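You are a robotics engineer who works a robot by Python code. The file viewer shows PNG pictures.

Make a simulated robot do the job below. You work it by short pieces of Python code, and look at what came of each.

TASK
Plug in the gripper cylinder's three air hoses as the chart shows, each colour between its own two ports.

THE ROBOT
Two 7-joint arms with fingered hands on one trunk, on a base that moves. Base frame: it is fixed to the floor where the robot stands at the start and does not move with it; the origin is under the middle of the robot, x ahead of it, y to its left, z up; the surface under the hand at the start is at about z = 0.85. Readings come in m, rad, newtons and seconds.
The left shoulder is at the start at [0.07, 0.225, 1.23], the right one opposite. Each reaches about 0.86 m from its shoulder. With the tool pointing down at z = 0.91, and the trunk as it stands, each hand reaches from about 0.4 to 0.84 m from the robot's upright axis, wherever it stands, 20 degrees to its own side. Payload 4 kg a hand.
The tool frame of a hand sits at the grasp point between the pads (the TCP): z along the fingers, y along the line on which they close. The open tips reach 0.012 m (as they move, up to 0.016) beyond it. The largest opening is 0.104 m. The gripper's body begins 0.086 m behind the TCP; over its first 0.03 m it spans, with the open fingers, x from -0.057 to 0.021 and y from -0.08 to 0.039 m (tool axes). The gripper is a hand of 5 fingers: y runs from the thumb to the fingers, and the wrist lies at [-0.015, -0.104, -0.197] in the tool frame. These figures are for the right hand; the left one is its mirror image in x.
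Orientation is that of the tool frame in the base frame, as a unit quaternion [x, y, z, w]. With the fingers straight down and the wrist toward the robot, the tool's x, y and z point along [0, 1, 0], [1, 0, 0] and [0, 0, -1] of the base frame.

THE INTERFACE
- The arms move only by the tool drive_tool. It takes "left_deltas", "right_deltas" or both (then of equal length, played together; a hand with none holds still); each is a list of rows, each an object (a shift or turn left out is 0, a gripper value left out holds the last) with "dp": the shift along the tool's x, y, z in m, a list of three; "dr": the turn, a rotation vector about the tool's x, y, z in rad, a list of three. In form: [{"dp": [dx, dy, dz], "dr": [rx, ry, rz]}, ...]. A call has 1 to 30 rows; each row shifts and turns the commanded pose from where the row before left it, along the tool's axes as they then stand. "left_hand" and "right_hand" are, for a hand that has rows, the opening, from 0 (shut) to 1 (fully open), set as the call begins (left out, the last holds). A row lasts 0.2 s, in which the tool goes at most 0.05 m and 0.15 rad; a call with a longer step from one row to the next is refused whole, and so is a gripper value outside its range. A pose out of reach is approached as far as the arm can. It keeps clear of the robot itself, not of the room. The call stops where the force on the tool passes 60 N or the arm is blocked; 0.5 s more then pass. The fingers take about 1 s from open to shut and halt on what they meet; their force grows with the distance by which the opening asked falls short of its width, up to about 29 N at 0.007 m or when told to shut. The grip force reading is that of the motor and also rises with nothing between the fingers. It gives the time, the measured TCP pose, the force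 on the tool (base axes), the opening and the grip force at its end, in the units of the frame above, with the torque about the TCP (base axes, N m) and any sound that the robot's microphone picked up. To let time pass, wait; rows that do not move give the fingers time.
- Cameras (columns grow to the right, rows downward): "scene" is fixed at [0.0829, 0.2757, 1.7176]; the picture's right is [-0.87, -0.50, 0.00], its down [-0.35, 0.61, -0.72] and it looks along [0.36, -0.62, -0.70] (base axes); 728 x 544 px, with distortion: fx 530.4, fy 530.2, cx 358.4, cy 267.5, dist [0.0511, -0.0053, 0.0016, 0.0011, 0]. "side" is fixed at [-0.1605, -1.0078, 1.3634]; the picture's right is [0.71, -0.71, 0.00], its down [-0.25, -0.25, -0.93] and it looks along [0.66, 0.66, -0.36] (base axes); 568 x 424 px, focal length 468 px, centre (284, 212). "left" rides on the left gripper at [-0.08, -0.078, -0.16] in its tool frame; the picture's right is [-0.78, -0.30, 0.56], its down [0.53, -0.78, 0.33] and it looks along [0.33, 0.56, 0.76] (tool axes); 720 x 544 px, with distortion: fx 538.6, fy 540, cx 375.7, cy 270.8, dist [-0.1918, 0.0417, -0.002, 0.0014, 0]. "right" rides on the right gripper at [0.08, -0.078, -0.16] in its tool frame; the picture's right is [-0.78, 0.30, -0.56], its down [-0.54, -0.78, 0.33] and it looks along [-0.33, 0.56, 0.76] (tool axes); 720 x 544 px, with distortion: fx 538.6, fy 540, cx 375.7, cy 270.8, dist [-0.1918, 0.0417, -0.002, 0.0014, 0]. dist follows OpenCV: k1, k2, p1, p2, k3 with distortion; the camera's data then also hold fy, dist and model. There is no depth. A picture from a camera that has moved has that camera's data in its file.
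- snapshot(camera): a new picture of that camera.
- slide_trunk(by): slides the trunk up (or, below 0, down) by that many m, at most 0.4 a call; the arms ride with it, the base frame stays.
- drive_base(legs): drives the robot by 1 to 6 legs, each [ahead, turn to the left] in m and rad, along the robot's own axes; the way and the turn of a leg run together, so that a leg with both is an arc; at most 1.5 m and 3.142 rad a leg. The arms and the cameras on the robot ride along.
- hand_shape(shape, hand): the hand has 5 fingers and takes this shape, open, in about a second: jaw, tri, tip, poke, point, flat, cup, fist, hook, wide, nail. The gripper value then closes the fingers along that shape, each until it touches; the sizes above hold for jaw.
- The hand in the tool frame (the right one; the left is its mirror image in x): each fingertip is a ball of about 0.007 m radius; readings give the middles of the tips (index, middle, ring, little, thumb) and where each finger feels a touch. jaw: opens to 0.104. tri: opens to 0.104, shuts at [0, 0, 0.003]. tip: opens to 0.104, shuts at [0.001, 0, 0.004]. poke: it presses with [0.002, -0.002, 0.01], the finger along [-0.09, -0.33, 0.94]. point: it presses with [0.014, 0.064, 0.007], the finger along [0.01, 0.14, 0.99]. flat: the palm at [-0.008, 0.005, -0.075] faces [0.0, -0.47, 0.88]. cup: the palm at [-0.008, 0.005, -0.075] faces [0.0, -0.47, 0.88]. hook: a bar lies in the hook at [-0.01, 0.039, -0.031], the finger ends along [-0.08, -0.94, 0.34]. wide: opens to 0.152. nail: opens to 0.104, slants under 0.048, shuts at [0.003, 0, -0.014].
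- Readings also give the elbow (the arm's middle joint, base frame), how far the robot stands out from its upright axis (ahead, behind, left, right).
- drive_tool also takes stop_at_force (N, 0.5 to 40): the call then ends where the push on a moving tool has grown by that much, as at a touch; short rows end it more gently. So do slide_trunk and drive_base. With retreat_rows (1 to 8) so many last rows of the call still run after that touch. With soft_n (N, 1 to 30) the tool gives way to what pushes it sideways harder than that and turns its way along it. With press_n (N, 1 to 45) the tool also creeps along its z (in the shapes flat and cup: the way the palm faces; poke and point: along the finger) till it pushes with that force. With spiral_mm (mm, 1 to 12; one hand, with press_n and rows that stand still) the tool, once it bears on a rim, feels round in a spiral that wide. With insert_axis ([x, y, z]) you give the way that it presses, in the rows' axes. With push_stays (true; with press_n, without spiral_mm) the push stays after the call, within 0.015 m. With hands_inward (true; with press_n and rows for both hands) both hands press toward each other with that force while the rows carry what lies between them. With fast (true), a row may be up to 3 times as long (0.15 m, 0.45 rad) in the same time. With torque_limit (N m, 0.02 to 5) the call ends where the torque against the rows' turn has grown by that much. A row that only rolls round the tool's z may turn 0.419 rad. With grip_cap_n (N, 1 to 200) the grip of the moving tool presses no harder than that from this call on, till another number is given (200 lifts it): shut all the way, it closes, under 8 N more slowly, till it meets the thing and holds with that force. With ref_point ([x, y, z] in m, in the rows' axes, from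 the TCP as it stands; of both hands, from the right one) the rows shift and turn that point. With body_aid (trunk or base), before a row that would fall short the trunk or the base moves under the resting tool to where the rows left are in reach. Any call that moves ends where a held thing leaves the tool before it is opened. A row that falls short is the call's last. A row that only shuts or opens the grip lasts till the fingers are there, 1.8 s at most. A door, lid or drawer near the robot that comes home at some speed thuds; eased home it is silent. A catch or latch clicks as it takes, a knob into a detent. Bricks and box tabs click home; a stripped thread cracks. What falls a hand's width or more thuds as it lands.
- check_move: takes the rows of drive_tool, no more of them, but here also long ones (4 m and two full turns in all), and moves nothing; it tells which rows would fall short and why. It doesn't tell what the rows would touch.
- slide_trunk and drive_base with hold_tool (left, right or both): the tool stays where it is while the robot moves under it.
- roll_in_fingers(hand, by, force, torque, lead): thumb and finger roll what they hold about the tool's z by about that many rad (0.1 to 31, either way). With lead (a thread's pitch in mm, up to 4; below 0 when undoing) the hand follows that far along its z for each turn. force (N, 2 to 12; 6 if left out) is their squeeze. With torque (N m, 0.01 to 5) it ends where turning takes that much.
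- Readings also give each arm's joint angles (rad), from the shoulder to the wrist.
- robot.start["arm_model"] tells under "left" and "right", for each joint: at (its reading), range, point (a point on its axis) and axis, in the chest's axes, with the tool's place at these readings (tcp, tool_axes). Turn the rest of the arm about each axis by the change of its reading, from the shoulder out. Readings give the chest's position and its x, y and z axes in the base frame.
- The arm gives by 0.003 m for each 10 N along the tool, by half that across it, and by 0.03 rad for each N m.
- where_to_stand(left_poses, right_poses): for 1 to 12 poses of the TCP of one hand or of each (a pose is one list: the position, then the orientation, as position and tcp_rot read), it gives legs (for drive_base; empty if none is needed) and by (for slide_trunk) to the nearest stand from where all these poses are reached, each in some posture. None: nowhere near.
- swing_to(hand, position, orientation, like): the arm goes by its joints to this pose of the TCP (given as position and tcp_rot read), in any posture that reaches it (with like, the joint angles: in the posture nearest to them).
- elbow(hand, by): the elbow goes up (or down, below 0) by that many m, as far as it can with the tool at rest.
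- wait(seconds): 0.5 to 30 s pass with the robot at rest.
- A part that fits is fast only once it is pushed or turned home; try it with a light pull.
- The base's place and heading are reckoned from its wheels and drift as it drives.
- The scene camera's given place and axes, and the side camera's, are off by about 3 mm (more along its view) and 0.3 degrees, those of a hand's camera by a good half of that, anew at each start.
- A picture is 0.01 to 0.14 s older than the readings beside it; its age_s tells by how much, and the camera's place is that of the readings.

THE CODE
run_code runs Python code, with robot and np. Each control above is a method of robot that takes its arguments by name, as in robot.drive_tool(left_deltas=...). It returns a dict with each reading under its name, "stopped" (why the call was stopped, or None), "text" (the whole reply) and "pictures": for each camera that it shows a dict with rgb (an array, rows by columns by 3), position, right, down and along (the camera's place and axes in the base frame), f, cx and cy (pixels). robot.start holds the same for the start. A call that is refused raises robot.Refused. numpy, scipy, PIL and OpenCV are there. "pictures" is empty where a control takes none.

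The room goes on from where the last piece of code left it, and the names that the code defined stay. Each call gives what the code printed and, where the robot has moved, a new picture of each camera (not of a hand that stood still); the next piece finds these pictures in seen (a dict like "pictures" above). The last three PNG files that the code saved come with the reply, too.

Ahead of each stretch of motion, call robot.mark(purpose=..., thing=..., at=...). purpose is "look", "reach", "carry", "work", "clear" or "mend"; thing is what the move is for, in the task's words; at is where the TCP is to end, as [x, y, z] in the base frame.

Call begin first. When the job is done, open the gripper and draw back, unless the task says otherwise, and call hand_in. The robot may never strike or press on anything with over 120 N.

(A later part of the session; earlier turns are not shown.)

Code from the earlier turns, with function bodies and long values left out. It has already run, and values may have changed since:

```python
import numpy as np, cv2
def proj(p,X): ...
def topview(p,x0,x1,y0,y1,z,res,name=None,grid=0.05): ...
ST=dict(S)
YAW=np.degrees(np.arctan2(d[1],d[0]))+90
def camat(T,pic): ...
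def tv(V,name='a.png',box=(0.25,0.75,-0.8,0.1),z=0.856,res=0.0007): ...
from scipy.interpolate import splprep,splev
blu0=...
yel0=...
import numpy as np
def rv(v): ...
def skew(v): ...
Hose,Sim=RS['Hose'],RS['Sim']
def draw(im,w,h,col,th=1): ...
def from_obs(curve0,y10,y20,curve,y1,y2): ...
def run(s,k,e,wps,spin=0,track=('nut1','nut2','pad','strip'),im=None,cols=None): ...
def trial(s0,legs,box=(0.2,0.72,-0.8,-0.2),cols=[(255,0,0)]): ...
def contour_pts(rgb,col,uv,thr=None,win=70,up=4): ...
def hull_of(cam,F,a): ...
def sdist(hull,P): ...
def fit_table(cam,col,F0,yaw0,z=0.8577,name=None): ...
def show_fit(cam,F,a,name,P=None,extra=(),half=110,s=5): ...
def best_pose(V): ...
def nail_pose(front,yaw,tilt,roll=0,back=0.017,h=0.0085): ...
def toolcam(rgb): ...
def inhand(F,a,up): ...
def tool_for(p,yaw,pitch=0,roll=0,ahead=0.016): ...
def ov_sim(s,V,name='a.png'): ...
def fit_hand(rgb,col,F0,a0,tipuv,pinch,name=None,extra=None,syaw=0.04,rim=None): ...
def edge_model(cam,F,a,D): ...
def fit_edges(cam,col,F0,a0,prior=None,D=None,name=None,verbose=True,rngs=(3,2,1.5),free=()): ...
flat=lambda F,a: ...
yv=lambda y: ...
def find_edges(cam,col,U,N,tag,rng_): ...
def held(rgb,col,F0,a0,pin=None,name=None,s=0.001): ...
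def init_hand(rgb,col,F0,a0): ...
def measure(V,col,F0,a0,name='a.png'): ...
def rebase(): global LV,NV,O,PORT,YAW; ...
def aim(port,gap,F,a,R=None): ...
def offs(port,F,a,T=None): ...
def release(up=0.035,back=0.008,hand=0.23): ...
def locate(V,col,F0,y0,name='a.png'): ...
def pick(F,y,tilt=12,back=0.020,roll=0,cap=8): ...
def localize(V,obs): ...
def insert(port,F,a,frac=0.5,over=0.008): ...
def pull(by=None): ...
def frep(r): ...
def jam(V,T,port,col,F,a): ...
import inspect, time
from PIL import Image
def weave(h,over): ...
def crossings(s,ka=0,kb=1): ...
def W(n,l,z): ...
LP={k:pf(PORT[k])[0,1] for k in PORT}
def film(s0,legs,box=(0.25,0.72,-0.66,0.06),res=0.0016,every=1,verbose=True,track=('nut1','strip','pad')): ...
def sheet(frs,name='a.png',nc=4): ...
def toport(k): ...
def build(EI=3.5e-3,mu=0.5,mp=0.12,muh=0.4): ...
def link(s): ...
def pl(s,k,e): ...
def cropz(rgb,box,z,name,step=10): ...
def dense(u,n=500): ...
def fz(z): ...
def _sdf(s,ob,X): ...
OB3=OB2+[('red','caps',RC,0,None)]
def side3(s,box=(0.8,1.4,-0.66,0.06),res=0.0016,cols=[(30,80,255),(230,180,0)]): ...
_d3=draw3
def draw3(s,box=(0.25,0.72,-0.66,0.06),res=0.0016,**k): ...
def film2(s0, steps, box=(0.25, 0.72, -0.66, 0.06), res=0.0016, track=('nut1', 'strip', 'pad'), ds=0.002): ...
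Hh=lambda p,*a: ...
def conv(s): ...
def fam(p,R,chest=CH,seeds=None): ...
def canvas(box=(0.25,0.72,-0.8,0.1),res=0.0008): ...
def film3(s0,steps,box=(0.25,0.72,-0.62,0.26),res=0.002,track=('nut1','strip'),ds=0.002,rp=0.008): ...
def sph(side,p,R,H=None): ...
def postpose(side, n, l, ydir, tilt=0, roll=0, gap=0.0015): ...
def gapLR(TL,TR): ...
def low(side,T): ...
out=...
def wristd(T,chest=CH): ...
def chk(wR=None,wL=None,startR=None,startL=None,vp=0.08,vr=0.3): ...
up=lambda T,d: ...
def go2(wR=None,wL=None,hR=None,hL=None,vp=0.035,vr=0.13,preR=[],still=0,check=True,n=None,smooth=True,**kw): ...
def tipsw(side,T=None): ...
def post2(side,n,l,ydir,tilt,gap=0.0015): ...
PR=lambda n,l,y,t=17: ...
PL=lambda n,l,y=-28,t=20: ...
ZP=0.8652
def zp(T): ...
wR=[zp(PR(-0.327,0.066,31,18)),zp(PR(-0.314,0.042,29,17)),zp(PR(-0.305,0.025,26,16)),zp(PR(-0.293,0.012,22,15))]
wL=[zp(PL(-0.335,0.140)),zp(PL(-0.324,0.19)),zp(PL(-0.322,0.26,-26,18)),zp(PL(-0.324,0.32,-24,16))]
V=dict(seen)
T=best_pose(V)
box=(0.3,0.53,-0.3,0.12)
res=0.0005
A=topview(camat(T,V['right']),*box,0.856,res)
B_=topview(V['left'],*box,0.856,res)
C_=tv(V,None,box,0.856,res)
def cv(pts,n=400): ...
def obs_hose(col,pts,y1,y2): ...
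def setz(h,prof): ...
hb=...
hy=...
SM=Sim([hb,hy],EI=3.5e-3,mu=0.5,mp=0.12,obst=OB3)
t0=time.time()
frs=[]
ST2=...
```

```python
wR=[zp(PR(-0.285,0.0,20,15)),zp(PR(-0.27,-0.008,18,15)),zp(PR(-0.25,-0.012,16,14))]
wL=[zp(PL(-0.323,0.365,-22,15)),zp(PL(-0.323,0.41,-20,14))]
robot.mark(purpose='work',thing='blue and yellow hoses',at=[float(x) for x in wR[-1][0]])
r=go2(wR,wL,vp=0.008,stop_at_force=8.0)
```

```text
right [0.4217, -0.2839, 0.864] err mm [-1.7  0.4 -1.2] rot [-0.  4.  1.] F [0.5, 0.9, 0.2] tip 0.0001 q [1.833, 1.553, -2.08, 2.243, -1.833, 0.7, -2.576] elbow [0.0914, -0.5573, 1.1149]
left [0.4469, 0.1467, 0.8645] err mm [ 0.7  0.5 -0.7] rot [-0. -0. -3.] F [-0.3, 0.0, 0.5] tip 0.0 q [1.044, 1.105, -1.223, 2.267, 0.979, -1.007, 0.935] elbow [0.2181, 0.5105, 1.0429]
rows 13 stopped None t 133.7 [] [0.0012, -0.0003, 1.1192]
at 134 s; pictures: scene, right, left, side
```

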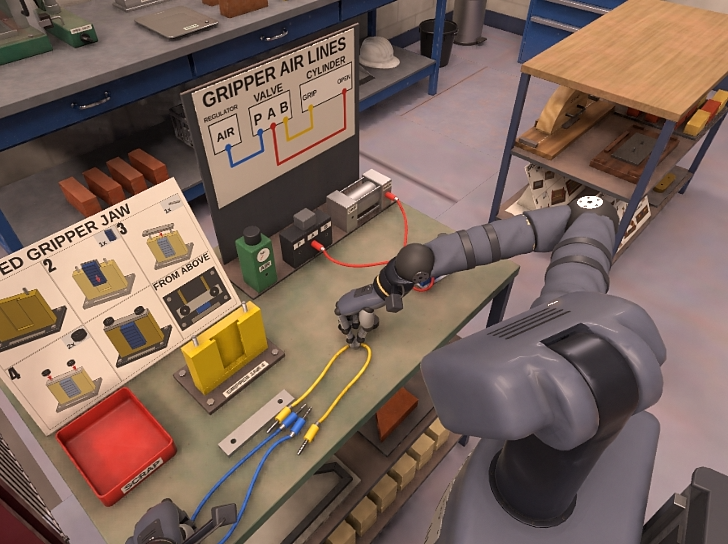

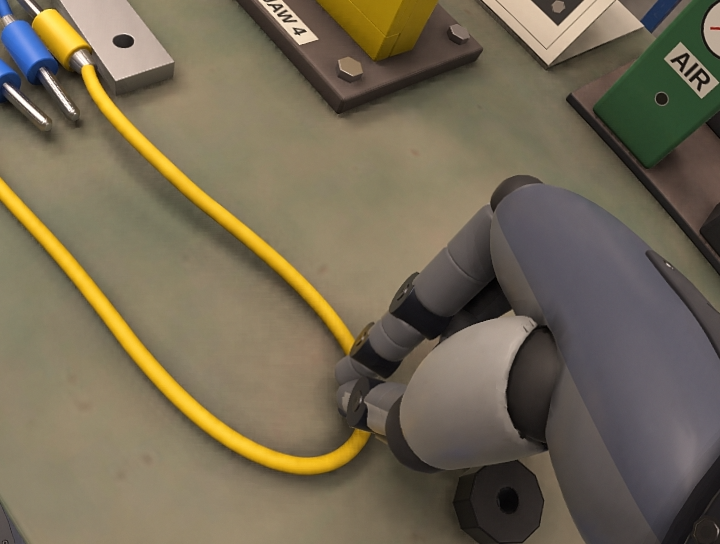

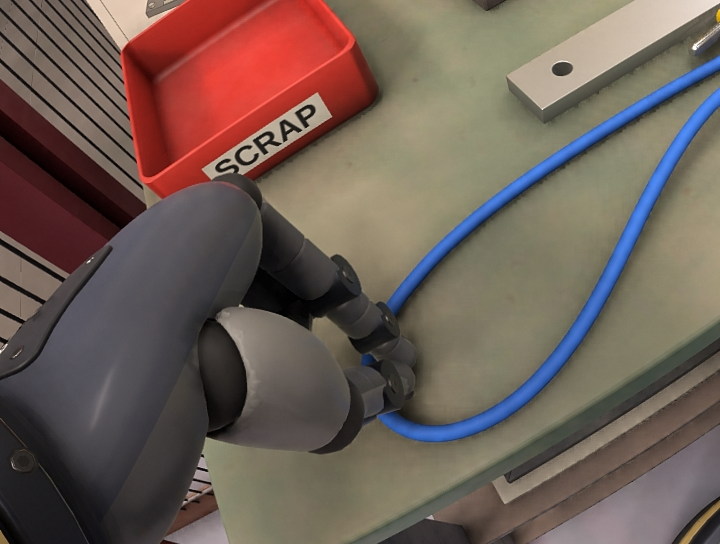

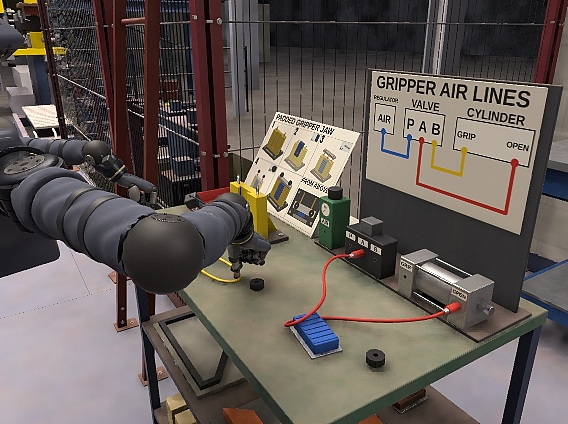

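```python
V=dict(seen);T=best_pose(V);box=(0.33,0.55,-0.4,0.2);res=0.0005
A=topview(camat(T,V['right']),*box,0.855,res);C_=tv(V,None,box,0.856,res);B_=topview(V['left'],*box,0.854,res)
A[:,:560]=B_[:,:560]
Image.fromarray(np.vstack([A,C_])).save('a.png')
```

```text
at 134 s; pictures: a.png
```

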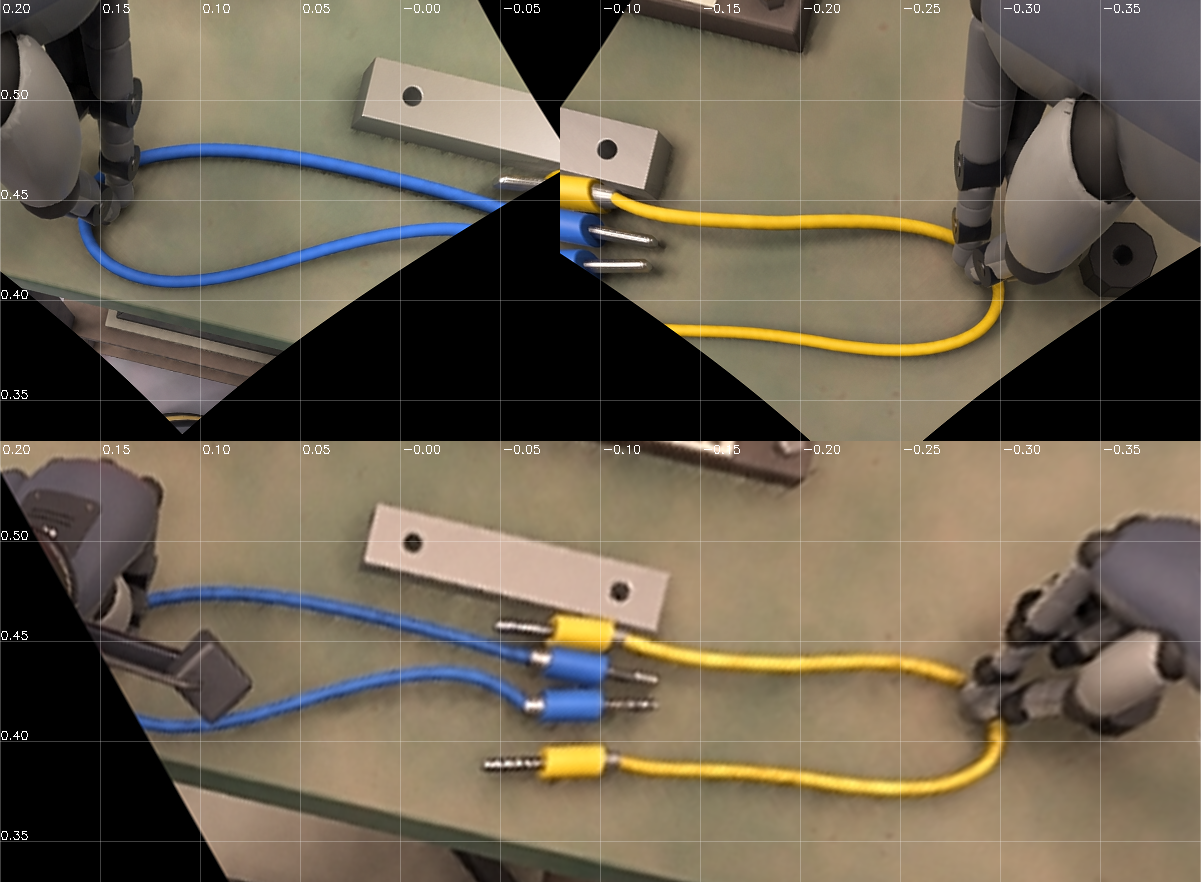

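```python
hb=obs_hose('blue',[(0.442,-0.064),(0.452,-0.03),(0.461,0.01),(0.471,0.055),(0.475,0.095),(0.471,0.13),(0.457,0.157),(0.435,0.159),(0.416,0.14),(0.409,0.11),(0.414,0.07),(0.426,0.025),(0.435,-0.015),(0.431,-0.042),(0.418,-0.061)],-100,-90)
hy=obs_hose('yellow',[(0.452,-0.112),(0.443,-0.14),(0.439,-0.18),(0.44,-0.22),(0.438,-0.255),(0.429,-0.283),(0.409,-0.298),(0.386,-0.29),(0.375,-0.255),(0.38,-0.2),(0.385,-0.15),(0.39,-0.11)],86,91)
SN=Sim([hb,hy],EI=3.5e-3,mu=0.5,mp=0.12,obst=OB3)
t0=time.time();frs=[]
SY,fr=film3(SN,[[None,(-0.25,-0.010)],[None,(-0.215,-0.022)],[None,(-0.18,-0.05)],[None,(-0.165,-0.085)],[None,None]],rp=0.01)
def only(s,k):
    n=conv(s);n.h=[n.h[k]];return n
Y0=only(SY,1)
_d3b=_d3
def _d3(s,box,res=0.0016,cols=None): return _d3b(s,box,res=res,cols=[(230,180,0)] if len(s.h)==1 and s.h[0].n<19 else [(30,80,255),(230,180,0)])
frs=[draw3(SY,(0.25,0.72,-0.72,0.0),res=0.0016)]
p,y=pl(Y0,0,0);k='GRIP';bx=(0.25,0.72,-0.72,0.0)
Ya,f=film(Y0,[(0,0,[(p+[0,0,0.05],y),(W(-0.14,0.0,0.97),55),(W(-0.10,-0.13,0.99),5),(W(-0.08,LP[k],0.95),YAW),(W(-0.065,LP[k],0.905),YAW),(W(-0.016,LP[k],0.9),YAW)],True)],box=bx,track=('nut1','pad','red'));frs+=[f[1],f[2],f[5]]
p,y=pl(Y0,0,1);k='B'
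Yb,f=film(Y0,[(0,1,[(p+[0,0,0.08],y),(W(-0.16,0.0,1.05),60),(W(-0.12,-0.13,1.08),5),(W(-0.09,LP[k]-0.02,1.0),YAW),(W(-0.065,LP[k],0.905),YAW),(W(-0.016,LP[k],0.9),YAW)],True)],box=bx,track=('nut1','pad','red'));frs+=[f[1],f[2],f[3],f[5]]
print(time.time()-t0);sheet([frs],'b.png',nc=4)
```

```text
blue length 0.49 0.487
yellow length 0.409 0.407
{'nut1': 0.0, 'strip': 0.0, 'post0': 0.0, 'post1': 5.84} edge 0.048 [] [('B1', [-0.278, 0.186], -98), ('B2', [-0.297, 0.184], -90), ('Y1', [-0.26, 0.184], 87), ('Y2', [-0.324, 0.17], 96)]
{'nut1': 0.0, 'strip': 0.15, 'post0': 0.0, 'post1': 0.39} edge 0.049 [] [('B1', [-0.279, 0.186], -99), ('B2', [-0.297, 0.184], -91), ('Y1', [-0.258, 0.171], 94), ('Y2', [-0.314, 0.147], 104)]
{'nut1': 0.0, 'strip': 0.26, 'post0': 0.0, 'post1': 0.53} edge 0.059 [] [('B1', [-0.28, 0.185], -99), ('B2', [-0.298, 0.184], -92), ('Y1', [-0.248, 0.135], 103), ('Y2', [-0.295, 0.108], 110)]
{'nut1': 0.0, 'strip': 0.01, 'post0': 0.0, 'post1': 0.33} edge 0.074 [] [('B1', [-0.279, 0.185], -99), ('B2', [-0.298, 0.184], -92), ('Y1', [-0.233, 0.101], 106), ('Y2', [-0.274, 0.076], 110)]
{'nut1': 0.0, 'strip': 0.0, 'post0': 0.0, 'post1': 0.33} edge 0.074 [] [('B1', [-0.279, 0.185], -99), ('B2', [-0.298, 0.184], -92), ('Y1', [-0.233, 0.101], 106), ('Y2', [-0.274, 0.076], 110)]
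(0, 0) {'nut1': (0.1, -0.0), 'pad': (1.53, -0.004), 'red': (1.99, -0.003)} F,M [3.016 0.048]
    B 2 [ 0.508 -0.398  0.857] yaw 36 pitch -1 n,l [-0.138 -0.102]
(0, 1) {'nut1': (0.0, 0.012), 'pad': (0.0, 0.004), 'red': (0.16, -0.001)} F,M [0.587 0.047]
    B 1 [ 0.61  -0.458  0.857] yaw 21 pitch 3 n,l [-0.024 -0.137]
60.516345500946045
at 134 s; pictures: b.png
```

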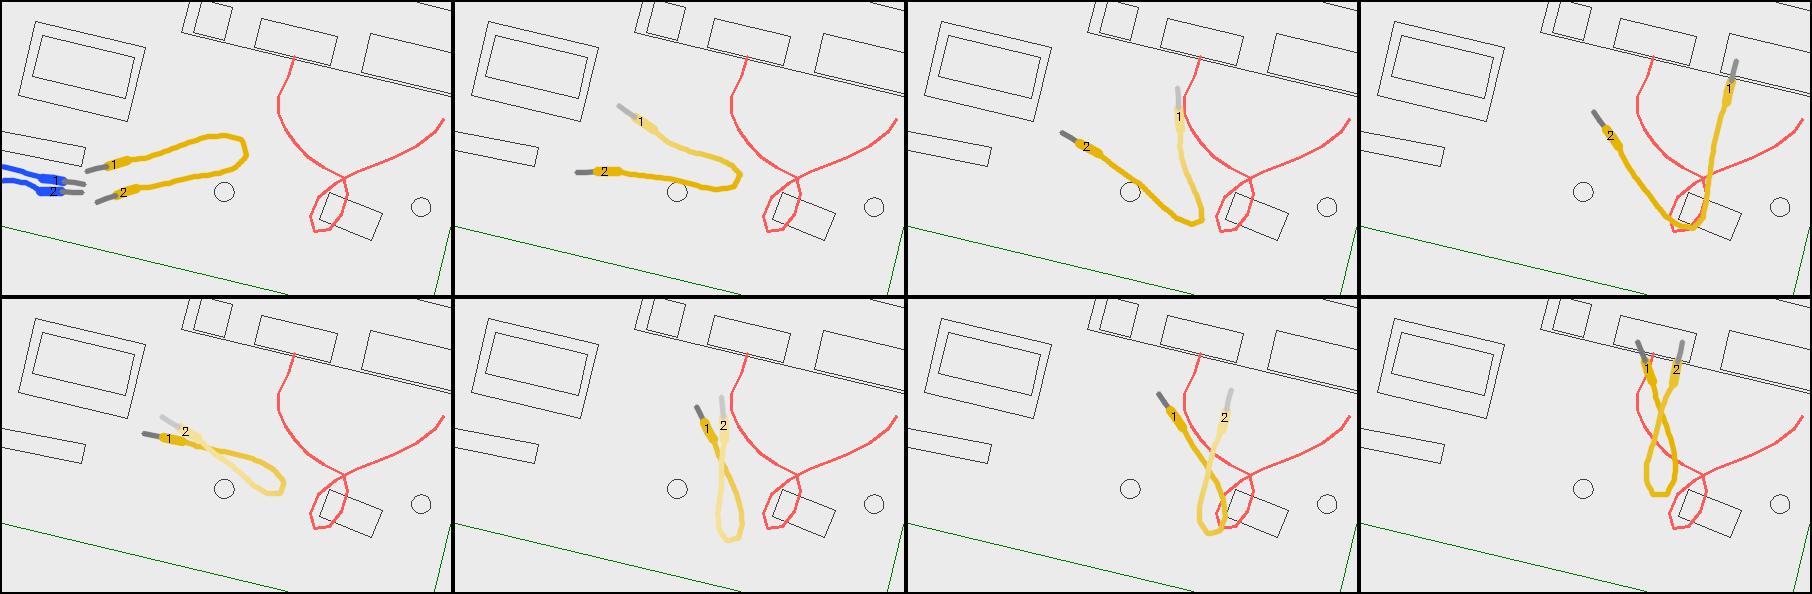

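```python
t0=time.time();frs=[];p,y=pl(Y0,0,0);RES={}
var={'g':('B',[(W(-0.15,0.04,1.0),70),(W(-0.09,-0.04,1.03),35),(W(-0.07,-0.11,0.98),15),(W(-0.06,LP['B'],0.95),YAW)]),
     'a':('GRIP',[(W(-0.15,0.04,1.0),70),(W(-0.09,-0.04,1.03),35),(W(-0.06,-0.13,1.0),15),(W(-0.05,LP['GRIP'],0.98),0)]),
     'a2':('GRIP',[(W(-0.13,0.04,0.93),85),(W(-0.07,-0.04,0.98),55),(W(-0.05,-0.15,1.03),10),(W(-0.045,LP['GRIP'],1.0),-30)])}
for nm,(k,w) in var.items():
    s,f=film(Y0,[(0,0,[(p+[0,0,0.05],y)]+w+[(W(-0.058,LP[k],0.905),YAW),(W(-0.016,LP[k],0.9),YAW)],True)],box=bx,track=('nut1','pad','red'));frs+=[f[2],f[3],f[4],f[6]];RES[nm]=s
print(time.time()-t0);sheet([frs],'b.png',nc=4)
```

```text
(0, 0) {'nut1': (0.01, 0.001), 'pad': (0.0, 0.013), 'red': (0.21, -0.001)} F,M [0.573 0.049]
    B 2 [ 0.514 -0.315  0.857] yaw 63 pitch -1 n,l [-0.15 -0.02]
(0, 0) {'nut1': (0.01, 0.001), 'pad': (0.17, -0.0), 'red': (0.71, -0.001)} F,M [0.776 0.049]
    B 2 [ 0.564 -0.459  0.857] yaw 27 pitch -5 n,l [-0.069 -0.148]
(0, 0) {'nut1': (0.0, 0.01), 'pad': (0.16, -0.001), 'red': (0.28, -0.001)} F,M [0.577 0.052]
    B 2 [ 0.563 -0.413  0.857] yaw 38 pitch -4 n,l [-0.081 -0.104]
68.72471690177917
at 134 s; pictures: b.png
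```

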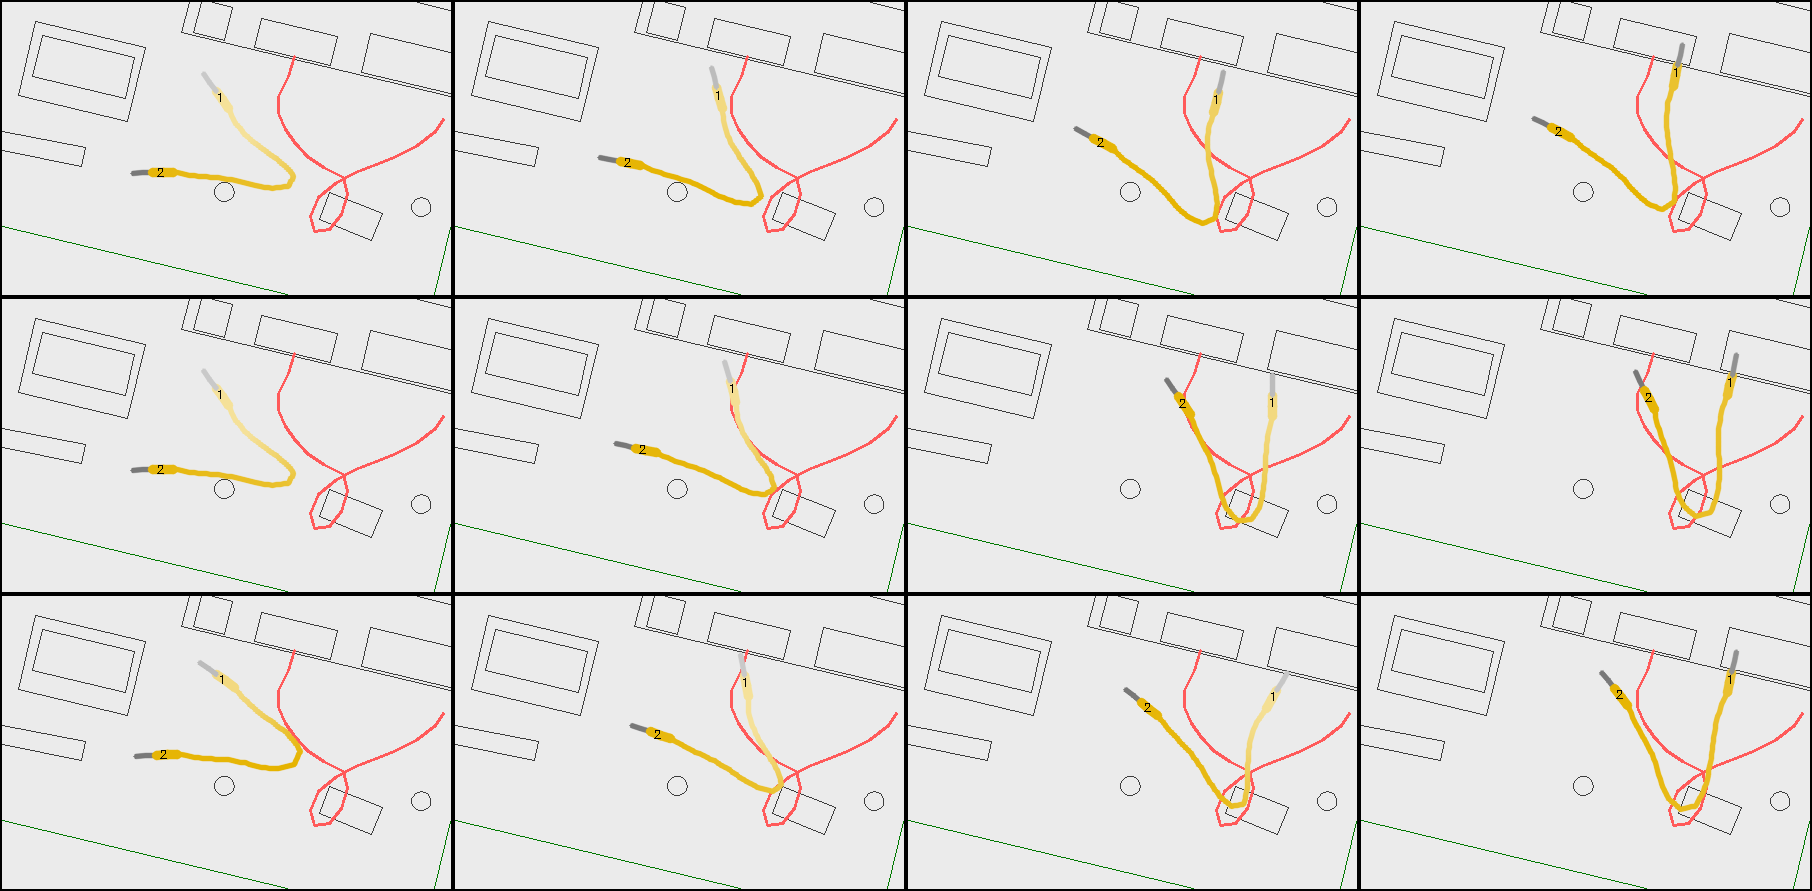

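```python
def two(n,l,w,ang):
    d=np.array([np.cos(np.radians(ang+13.27)),np.sin(np.radians(ang+13.27))])*(w+0.014)/2;return [tuple(np.array([n,l])+d),tuple(np.array([n,l])-d)]
t0=time.time();frs=[]
for w in (0.04,0.052):
    st=[two(-0.25,-0.006,0,16),two(-0.215,-0.015,0.015,16),two(-0.18,-0.035,w,18),two(-0.155,-0.07,w,18),two(-0.155,-0.07,0,18)]
    s,fr=film3(SN,st+[[None,None]],rp=0.007);frs+=[fr[2],fr[3],fr[5]]
    st=[two(-0.323,0.41,0,-20),two(-0.31,0.29,0,-15),two(-0.305,0.26,w,-13),two(-0.305,0.25,0,-13)]
    s,fr=film3(s,st+[[None,None]],rp=0.007);frs+=[fr[-1]];globals()['SS%d'%(w*1000)]=s
print(time.time()-t0);sheet([frs],'b.png',nc=4)
```

```text
{'nut1': 0.0, 'strip': 0.0, 'post0': 3.79, 'post1': 0.0} edge 0.048 [] [('B1', [-0.278, 0.186], -98), ('B2', [-0.297, 0.184], -90), ('Y1', [-0.26, 0.184], 87), ('Y2', [-0.324, 0.171], 96)]
{'nut1': 0.0, 'strip': 0.25, 'post0': 0.8, 'post1': 0.63} edge 0.049 [] [('B1', [-0.279, 0.185], -99), ('B2', [-0.298, 0.184], -91), ('Y1', [-0.259, 0.173], 97), ('Y2', [-0.313, 0.146], 105)]
{'nut1': 0.0, 'strip': 0.48, 'post0': 1.9, 'post1': 1.79} edge 0.059 [] [('B1', [-0.281, 0.184], -99), ('B2', [-0.299, 0.184], -92), ('Y1', [-0.236, 0.133], 115), ('Y2', [-0.305, 0.097], 114)]
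{'nut1': 0.0, 'strip': 0.05, 'post0': 1.86, 'post1': 1.77} edge 0.067 [] [('B1', [-0.281, 0.184], -99), ('B2', [-0.299, 0.184], -92), ('Y1', [-0.173, 0.11], 99), ('Y2', [-0.285, 0.062], 117)]
{'nut1': 0.0, 'strip': 0.0, 'post0': 0.8, 'post1': 0.72} edge 0.073 [] [('B1', [-0.281, 0.184], -99), ('B2', [-0.299, 0.184], -92), ('Y1', [-0.174, 0.111], 92), ('Y2', [-0.282, 0.061], 121)]
{'nut1': 0.0, 'strip': 0.0, 'post0': 0.0, 'post1': 0.0} edge 0.073 [] [('B1', [-0.281, 0.184], -99), ('B2', [-0.299, 0.184], -92), ('Y1', [-0.174, 0.111], 91), ('Y2', [-0.282, 0.061], 121)]
{'nut1': 0.0, 'strip': 0.0, 'post0': 0.06, 'post1': 0.01} edge 0.073 [] [('B1', [-0.281, 0.184], -99), ('B2', [-0.299, 0.184], -92), ('Y1', [-0.174, 0.112], 91), ('Y2', [-0.282, 0.061], 121)]
{'nut1': 0.0, 'strip': 0.0, 'post0': 0.0, 'post1': 0.27} edge 0.066 [] [('B1', [-0.28, 0.184], -99), ('B2', [-0.306, 0.18], -86), ('Y1', [-0.175, 0.112], 91), ('Y2', [-0.28, 0.062], 120)]
{'nut1': 0.0, 'strip': 0.0, 'post0': 0.22, 'post1': 0.27} edge 0.019 [] [('B1', [-0.268, 0.183], -99), ('B2', [-0.353, 0.175], -100), ('Y1', [-0.175, 0.112], 91), ('Y2', [-0.28, 0.062], 120)]
{'nut1': 0.0, 'strip': 0.0, 'post0': 0.08, 'post1': 0.09} edge 0.019 [] [('B1', [-0.268, 0.183], -94), ('B2', [-0.353, 0.176], -105), ('Y1', [-0.175, 0.112], 91), ('Y2', [-0.279, 0.062], 119)]
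{'nut1': 0.0, 'strip': 0.0, 'post0': 0.0, 'post1': 0.0} edge 0.019 [] [('B1', [-0.268, 0.183], -94), ('B2', [-0.353, 0.176], -106), ('Y1', [-0.176, 0.112], 91), ('Y2', [-0.279, 0.062], 119)]
{'nut1': 0.0, 'strip': 0.0, 'post0': 3.79, 'post1': 0.0} edge 0.048 [] [('B1', [-0.278, 0.186], -98), ('B2', [-0.297, 0.184], -90), ('Y1', [-0.26, 0.184], 87), ('Y2', [-0.324, 0.171], 96)]
{'nut1': 0.0, 'strip': 0.25, 'post0': 0.8, 'post1': 0.63} edge 0.049 [] [('B1', [-0.279, 0.185], -99), ('B2', [-0.298, 0.184], -91), ('Y1', [-0.259, 0.173], 97), ('Y2', [-0.313, 0.146], 105)]
{'nut1': 0.0, 'strip': 0.52, 'post0': 1.98, 'post1': 1.86} edge 0.059 [] [('B1', [-0.281, 0.184], -99), ('B2', [-0.299, 0.184], -92), ('Y1', [-0.186, 0.136], 101), ('Y2', [-0.308, 0.102], 115)]
{'nut1': 0.0, 'strip': 0.0, 'post0': 1.69, 'post1': 1.62} edge 0.065 [] [('B1', [-0.281, 0.184], -99), ('B2', [-0.299, 0.184], -92), ('Y1', [-0.168, 0.096], 104), ('Y2', [-0.276, 0.069], 113)]
{'nut1': 0.0, 'strip': 0.0, 'post0': 1.03, 'post1': 0.85} edge 0.073 [] [('B1', [-0.281, 0.184], -99), ('B2', [-0.299, 0.184], -92), ('Y1', [-0.17, 0.098], 92), ('Y2', [-0.265, 0.062], 115)]
{'nut1': 0.0, 'strip': 0.0, 'post0': 0.0, 'post1': 0.0} edge 0.073 [] [('B1', [-0.281, 0.184], -99), ('B2', [-0.299, 0.184], -92), ('Y1', [-0.17, 0.098], 92), ('Y2', [-0.264, 0.062], 115)]
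{'nut1': 0.0, 'strip': 0.0, 'post0': 0.06, 'post1': 0.01} edge 0.073 [] [('B1', [-0.281, 0.184], -99), ('B2', [-0.299, 0.184], -92), ('Y1', [-0.17, 0.098], 92), ('Y2', [-0.264, 0.062], 115)]
{'nut1': 0.0, 'strip': 0.0, 'post0': 0.0, 'post1': 0.27} edge 0.066 [] [('B1', [-0.28, 0.184], -99), ('B2', [-0.306, 0.18], -86), ('Y1', [-0.171, 0.099], 91), ('Y2', [-0.262, 0.062], 113)]
{'nut1': 0.0, 'strip': 0.01, 'post0': 0.23, 'post1': 0.28} edge 0.010 [] [('B1', [-0.258, 0.184], -96), ('B2', [-0.362, 0.174], -102), ('Y1', [-0.171, 0.099], 91), ('Y2', [-0.262, 0.062], 113)]
{'nut1': 0.0, 'strip': 0.03, 'post0': 0.1, 'post1': 0.09} edge 0.010 [] [('B1', [-0.259, 0.184], -91), ('B2', [-0.362, 0.175], -108), ('Y1', [-0.171, 0.099], 91), ('Y2', [-0.262, 0.062], 113)]
{'nut1': 0.0, 'strip': 0.03, 'post0': 0.0, 'post1': 0.0} edge 0.010 [] [('B1', [-0.259, 0.184], -91), ('B2', [-0.362, 0.176], -108), ('Y1', [-0.171, 0.099], 91), ('Y2', [-0.261, 0.062], 113)]
63.02375078201294
at 134 s; pictures: b.png
```

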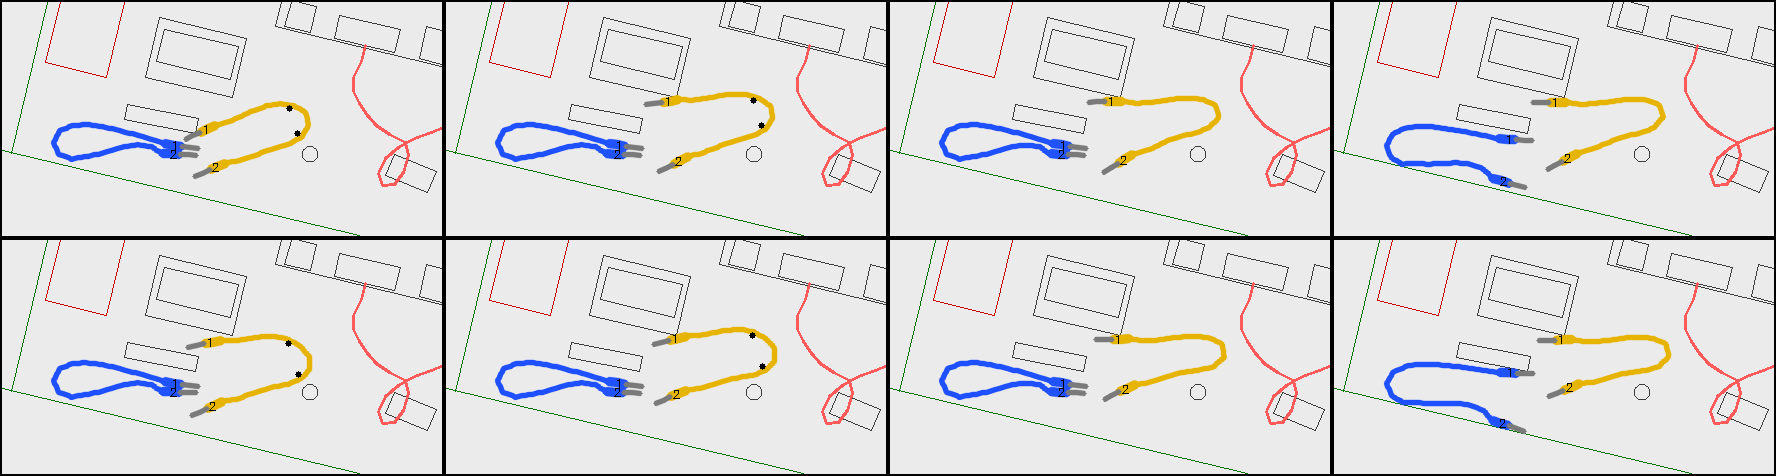

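```python
PRo=lambda n,l,y,t:zp(postpose('right',n,l,y,t));PLo=lambda n,l,y,t:zp(postpose('left',n,l,y,t))
wR=[PRo(-0.222,-0.018,15,14),PRo(-0.185,-0.042,13,13),PRo(-0.168,-0.075,12,12)]
wL=[PLo(-0.315,0.35,-18,13),PLo(-0.307,0.30,-15,12)]
robot.mark(purpose='work',thing='blue and yellow hoses',at=[float(x) for x in wR[-1][0]])
r=go2(wR,wL,hR=0.21,vp=0.011)
```

```text
right [0.4831, -0.3661, 0.8651] err mm [-1.6 -0.7 -0.1] rot [3. 2. 4.] F [-0.9, 0.1, 0.5] tip 0.0226 q [1.806, 1.506, -2.025, 1.937, -1.583, 0.691, -2.878] elbow [0.1112, -0.5545, 1.1191]
left [0.4362, 0.0326, 0.8647] err mm [ 0.7 -0.3 -0.5] rot [-2.  4. -4.] F [0.9, -0.4, 1.1] tip 0.0 q [1.08, 0.679, -1.29, 2.264, 0.709, -1.377, 1.299] elbow [0.3092, 0.4168, 0.9977]
rows 12 stopped None t 138.6 [] [0.0011, -0.0004, 1.1191]
at 139 s; pictures: scene, right, left, side
```

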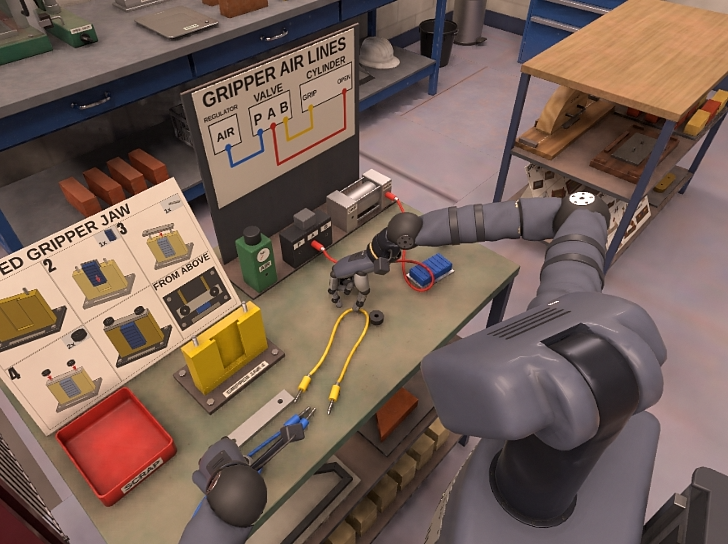

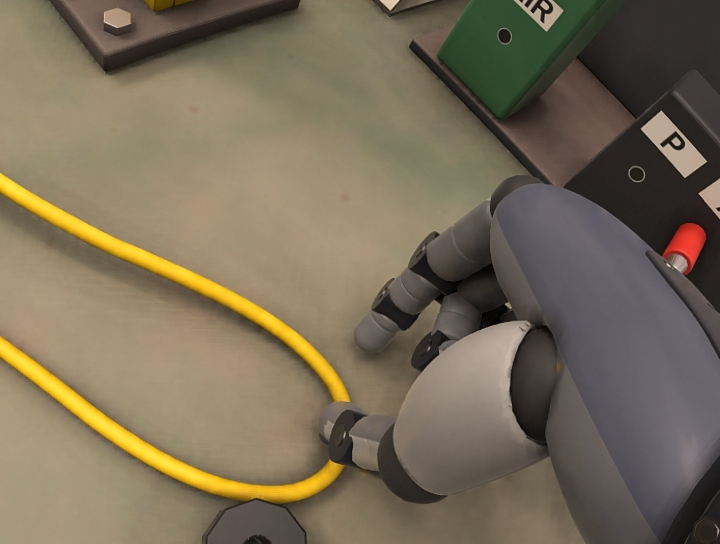

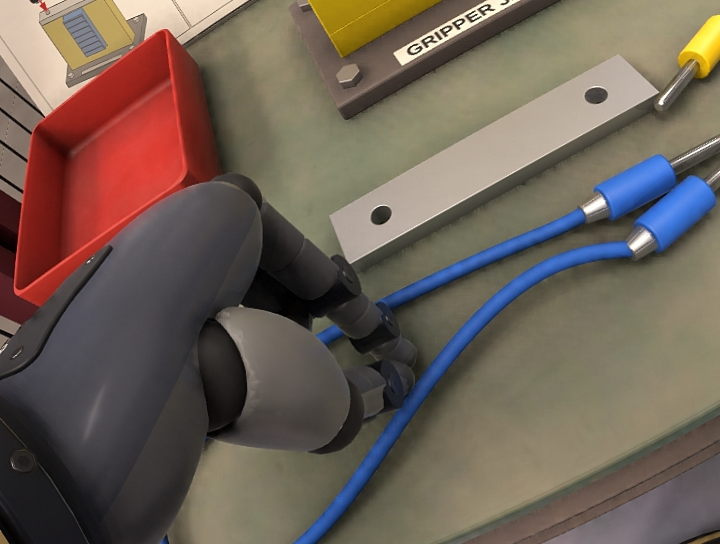

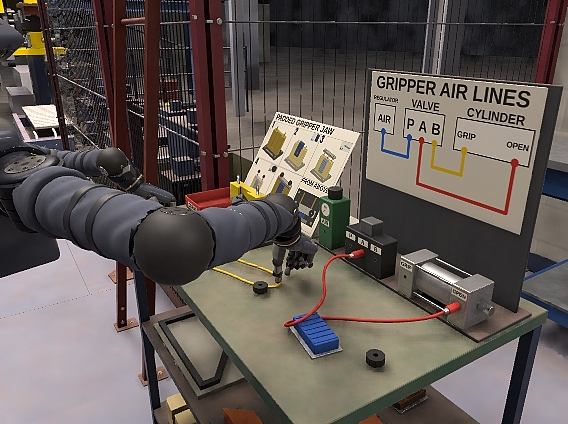

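```python
Vp=V;V=dict(seen);T=best_pose(V);box=(0.33,0.58,-0.45,0.1);res=0.0005
C_=tv(V,None,box,0.856,res);A=topview(camat(T,V['right']),*box,0.855,res);B_=topview(V['left'],*box,0.855,res);A[:,:560]=B_[:,:560]
Image.fromarray(np.vstack([A,C_])).save('a.png')
a=robot.start['pictures']['scene']['rgb'];b=V['scene']['rgb'];x0,y0,x1,y1=350,300,400,340
r1=np.hstack([cv2.resize(i[y0:y1,x0:x1],None,fx=12,fy=12,interpolation=cv2.INTER_CUBIC) for i in (a,b)])
a=robot.start['pictures']['side']['rgb'];b=V['side']['rgb'];x0,y0,x1,y1=235,265,285,305
r2=np.hstack([cv2.resize(i[y0:y1,x0:x1],None,fx=12,fy=12,interpolation=cv2.INTER_CUBIC) for i in (a,b)])
Image.fromarray(np.vstack([r1,r2])).save('b.png');print(tipsw('right'),ST['right_fingertips'])
```

```text
[[ 0.4991 -0.3622  0.8604]
 [ 0.4652 -0.3693  0.8617]] [[-0.0006, 0.0165, 0.0047], [-0.0084, -0.004, -0.0469], [-0.0248, -0.0067, -0.0553], [-0.0358, -0.0082, -0.0623], [-0.0001, -0.0182, 0.0035]]
at 139 s; pictures: a.png, b.png
```

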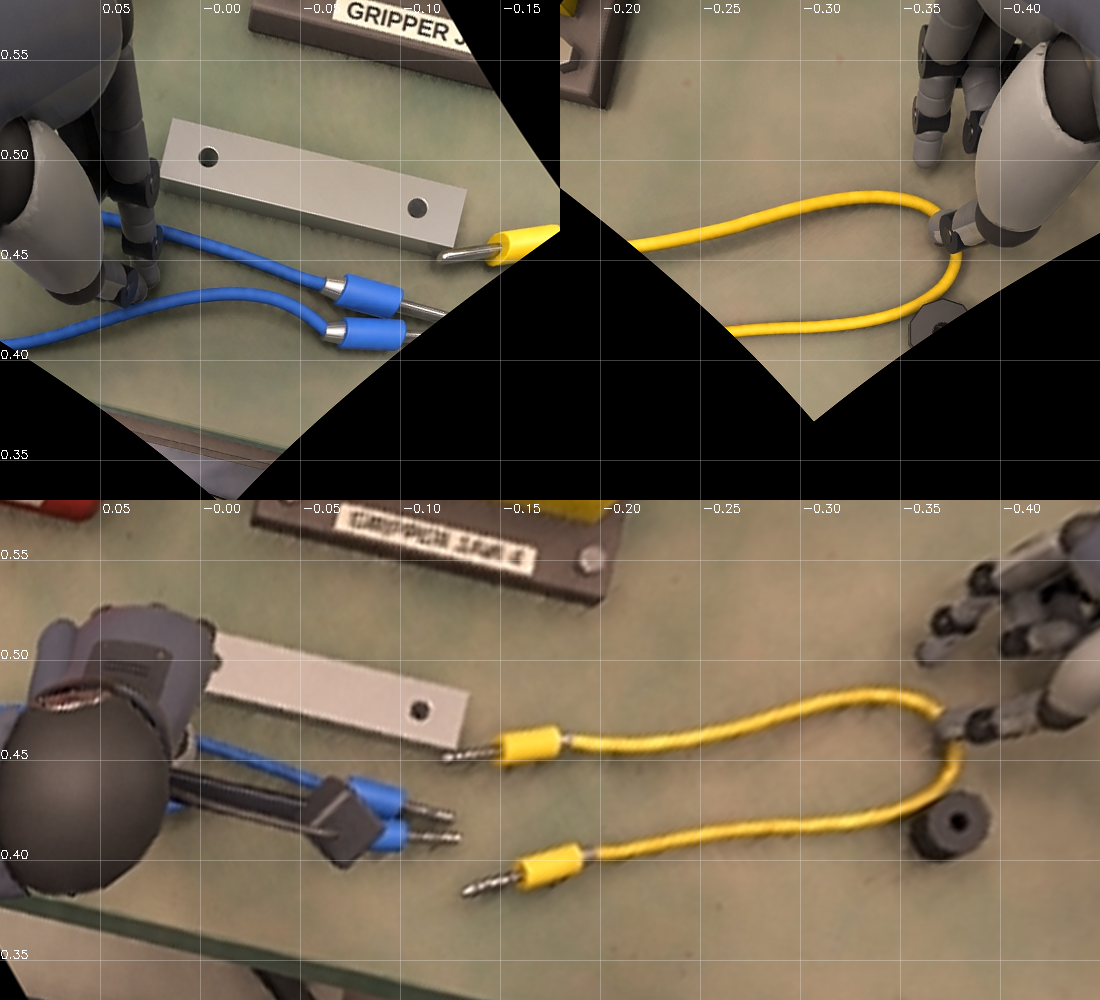

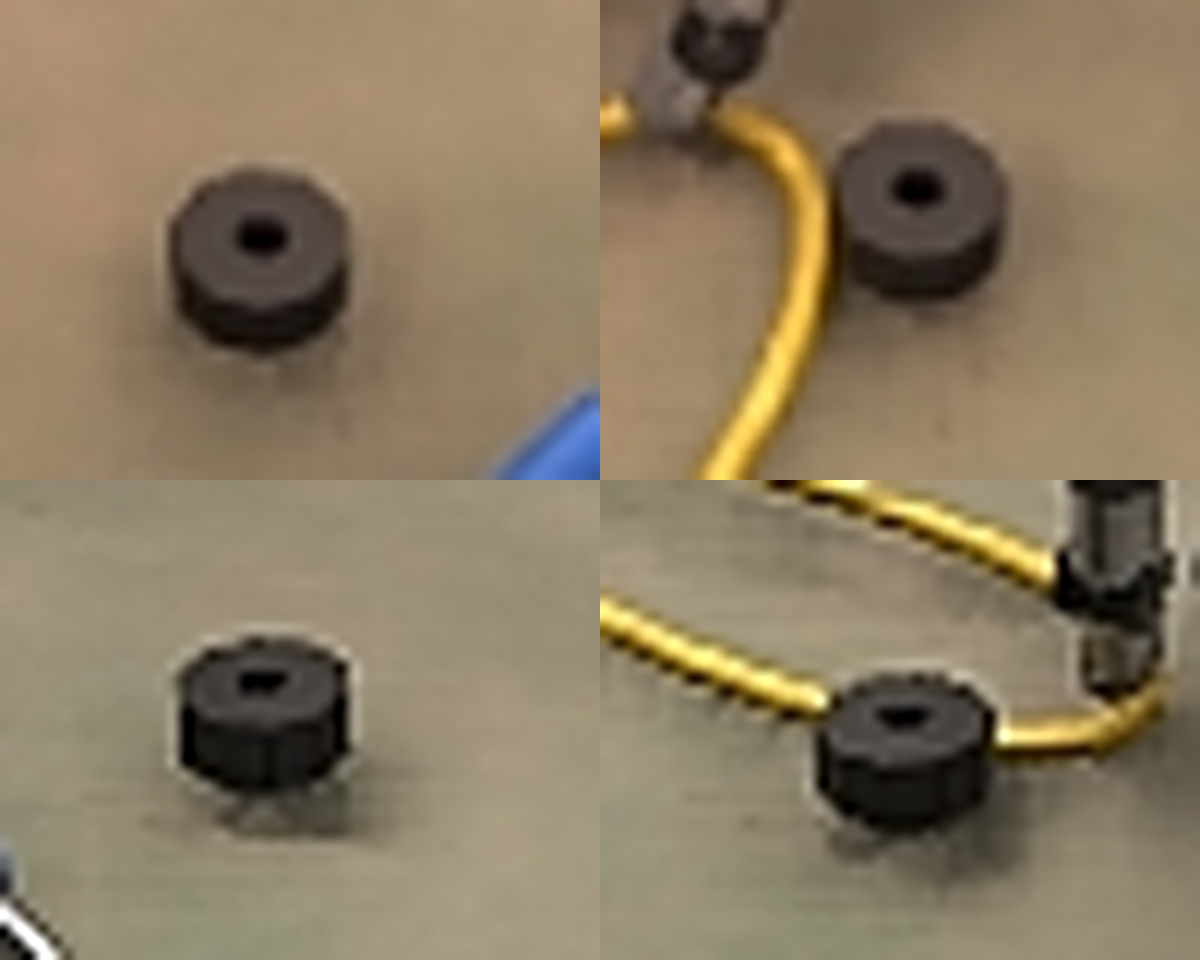

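```python
Tp_=best_pose(dict(right=Vp['right'])) if False else None
def nutview(c,cx,cy,z=0.8697,h=0.024,res=0.00008):
    im=topview(c,cx-h,cx+h,cy-h,cy+h,z,res,grid=0);return im
cp=dict(Vp['right']);cn=dict(V['right'])
a=nutview(cp,0.4166,-0.355);b=nutview(cn,0.414,-0.370)
def enh(im):
    g=im.astype(float).mean(2);m=np.median(g[g<np.percentile(g,45)]);return np.clip((g-m)*12+128,0,255).astype('u1')[...,None].repeat(3,2)
Image.fromarray(np.vstack([np.hstack([a,b]),np.hstack([enh(a),enh(b)])])).save('a.png')
```

```text
numpy/_core/fromnumeric.py:3860: RuntimeWarning: Mean of empty slice.
  return _methods._mean(a, axis=axis, dtype=dtype,
numpy/_core/_methods.py:144: RuntimeWarning: invalid value encountered in scalar divide
  ret = ret.dtype.type(ret / rcount)
code140:7: RuntimeWarning: invalid value encountered in cast
  g=im.astype(float).mean(2);m=np.median(g[g<np.percentile(g,45)]);return np.clip((g-m)*12+128,0,255).astype('u1')[...,None].repeat(3,2)
at 139 s; pictures: a.png
```

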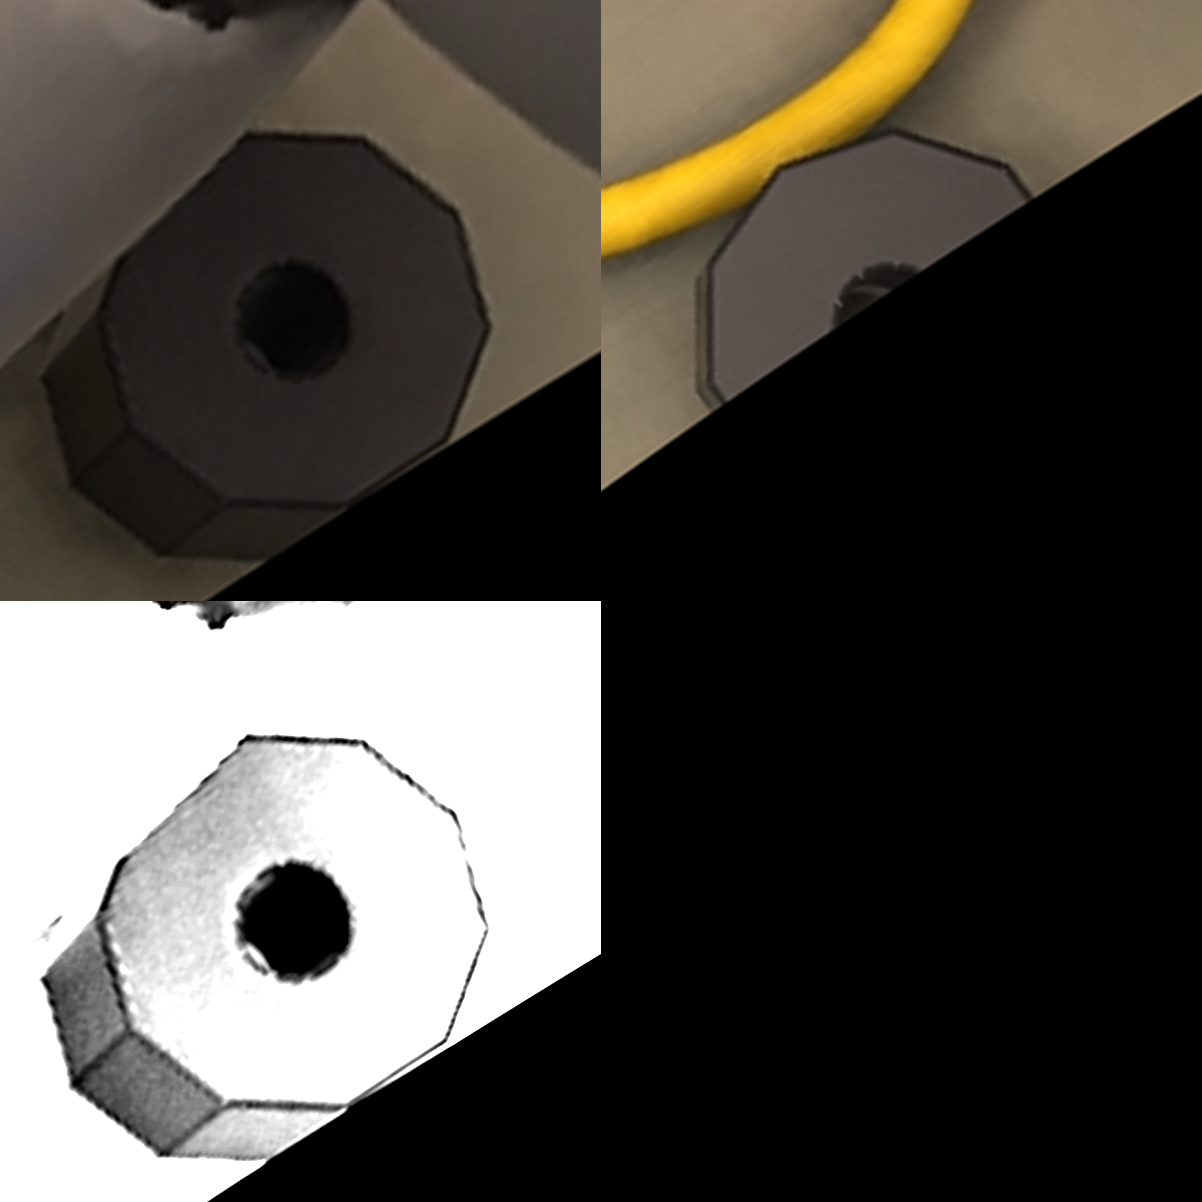

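```python
cands=[]
for k,v in list(globals().items()):
    if isinstance(v,dict) and k.startswith('V'):
        for kk,c in v.items():
            if isinstance(c,dict) and 'rgb' in c and c['rgb'].shape[1]==720:
                X=np.array([[0.4166,-0.355,0.8697]]);d=(X[0]-c['position'])@np.array(c['along']);u=proj(c,X)[0]
                if d>0 and 0<u[0]<720 and 0<u[1]<544 and np.linalg.norm(X[0]-c['position'])<1.6*d: cands.append((k,kk,c,u));print(k,kk,u.round(0),round(d,3))
out=[]
for k,kk,c,u in cands:
    x,y=int(u[0]),int(u[1]);im=np.pad(c['rgb'],((50,50),(50,50),(0,0)))[y+10:y+90,x+10:x+90].astype(float)
    out.append(cv2.resize(np.clip(im*2.2,0,255).astype('u1'),None,fx=5,fy=5,interpolation=cv2.INTER_CUBIC))
sheet([out],'a.png',nc=4)
```

```text
Traceback (most recent call last):
  File "code141", line 7, in <module>
    if d>0 and 0<u[0]<720 and 0<u[1]<544 and np.linalg.norm(X[0]-c['position'])<1.6*d: cands.append((k,kk,c,u));print(k,kk,u.round(0),round(d,3))
                 ~^^^
IndexError: invalid index to scalar variable.
at 139 s; pictures: none, as the robot has not moved
```

```python
cands=[]
for k,v in list(globals().items()):
    if isinstance(v,dict) and k.startswith('V'):
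        for kk,c in v.items():
            if isinstance(c,dict) and 'rgb' in c and c['rgb'].shape[1]==720:
                X=np.array([[0.4166,-0.355,0.8697]]);d=(X[0]-c['position'])@np.array(c['along']);u=np.ravel(proj(c,X))
                if d>0 and 0<u[0]<720 and 0<u[1]<544 and np.linalg.norm(X[0]-c['position'])<1.6*d: cands.append((k,kk,c,u));print(k,kk,u.round(0),round(d,3))
out=[]
for k,kk,c,u in cands:
    x,y=int(u[0]),int(u[1]);im=np.pad(c['rgb'],((50,50),(50,50),(0,0)))[y+10:y+90,x+10:x+90].astype(float)
    out.append(cv2.resize(np.clip(im*2.2,0,255).astype('u1'),None,fx=5,fy=5,interpolation=cv2.INTER_CUBIC))
sheet([out],'a.png',nc=4)
```

```text
V right [226. 510.] 0.148
Vp right [511. 497.] 0.182
at 139 s; pictures: a.png
```

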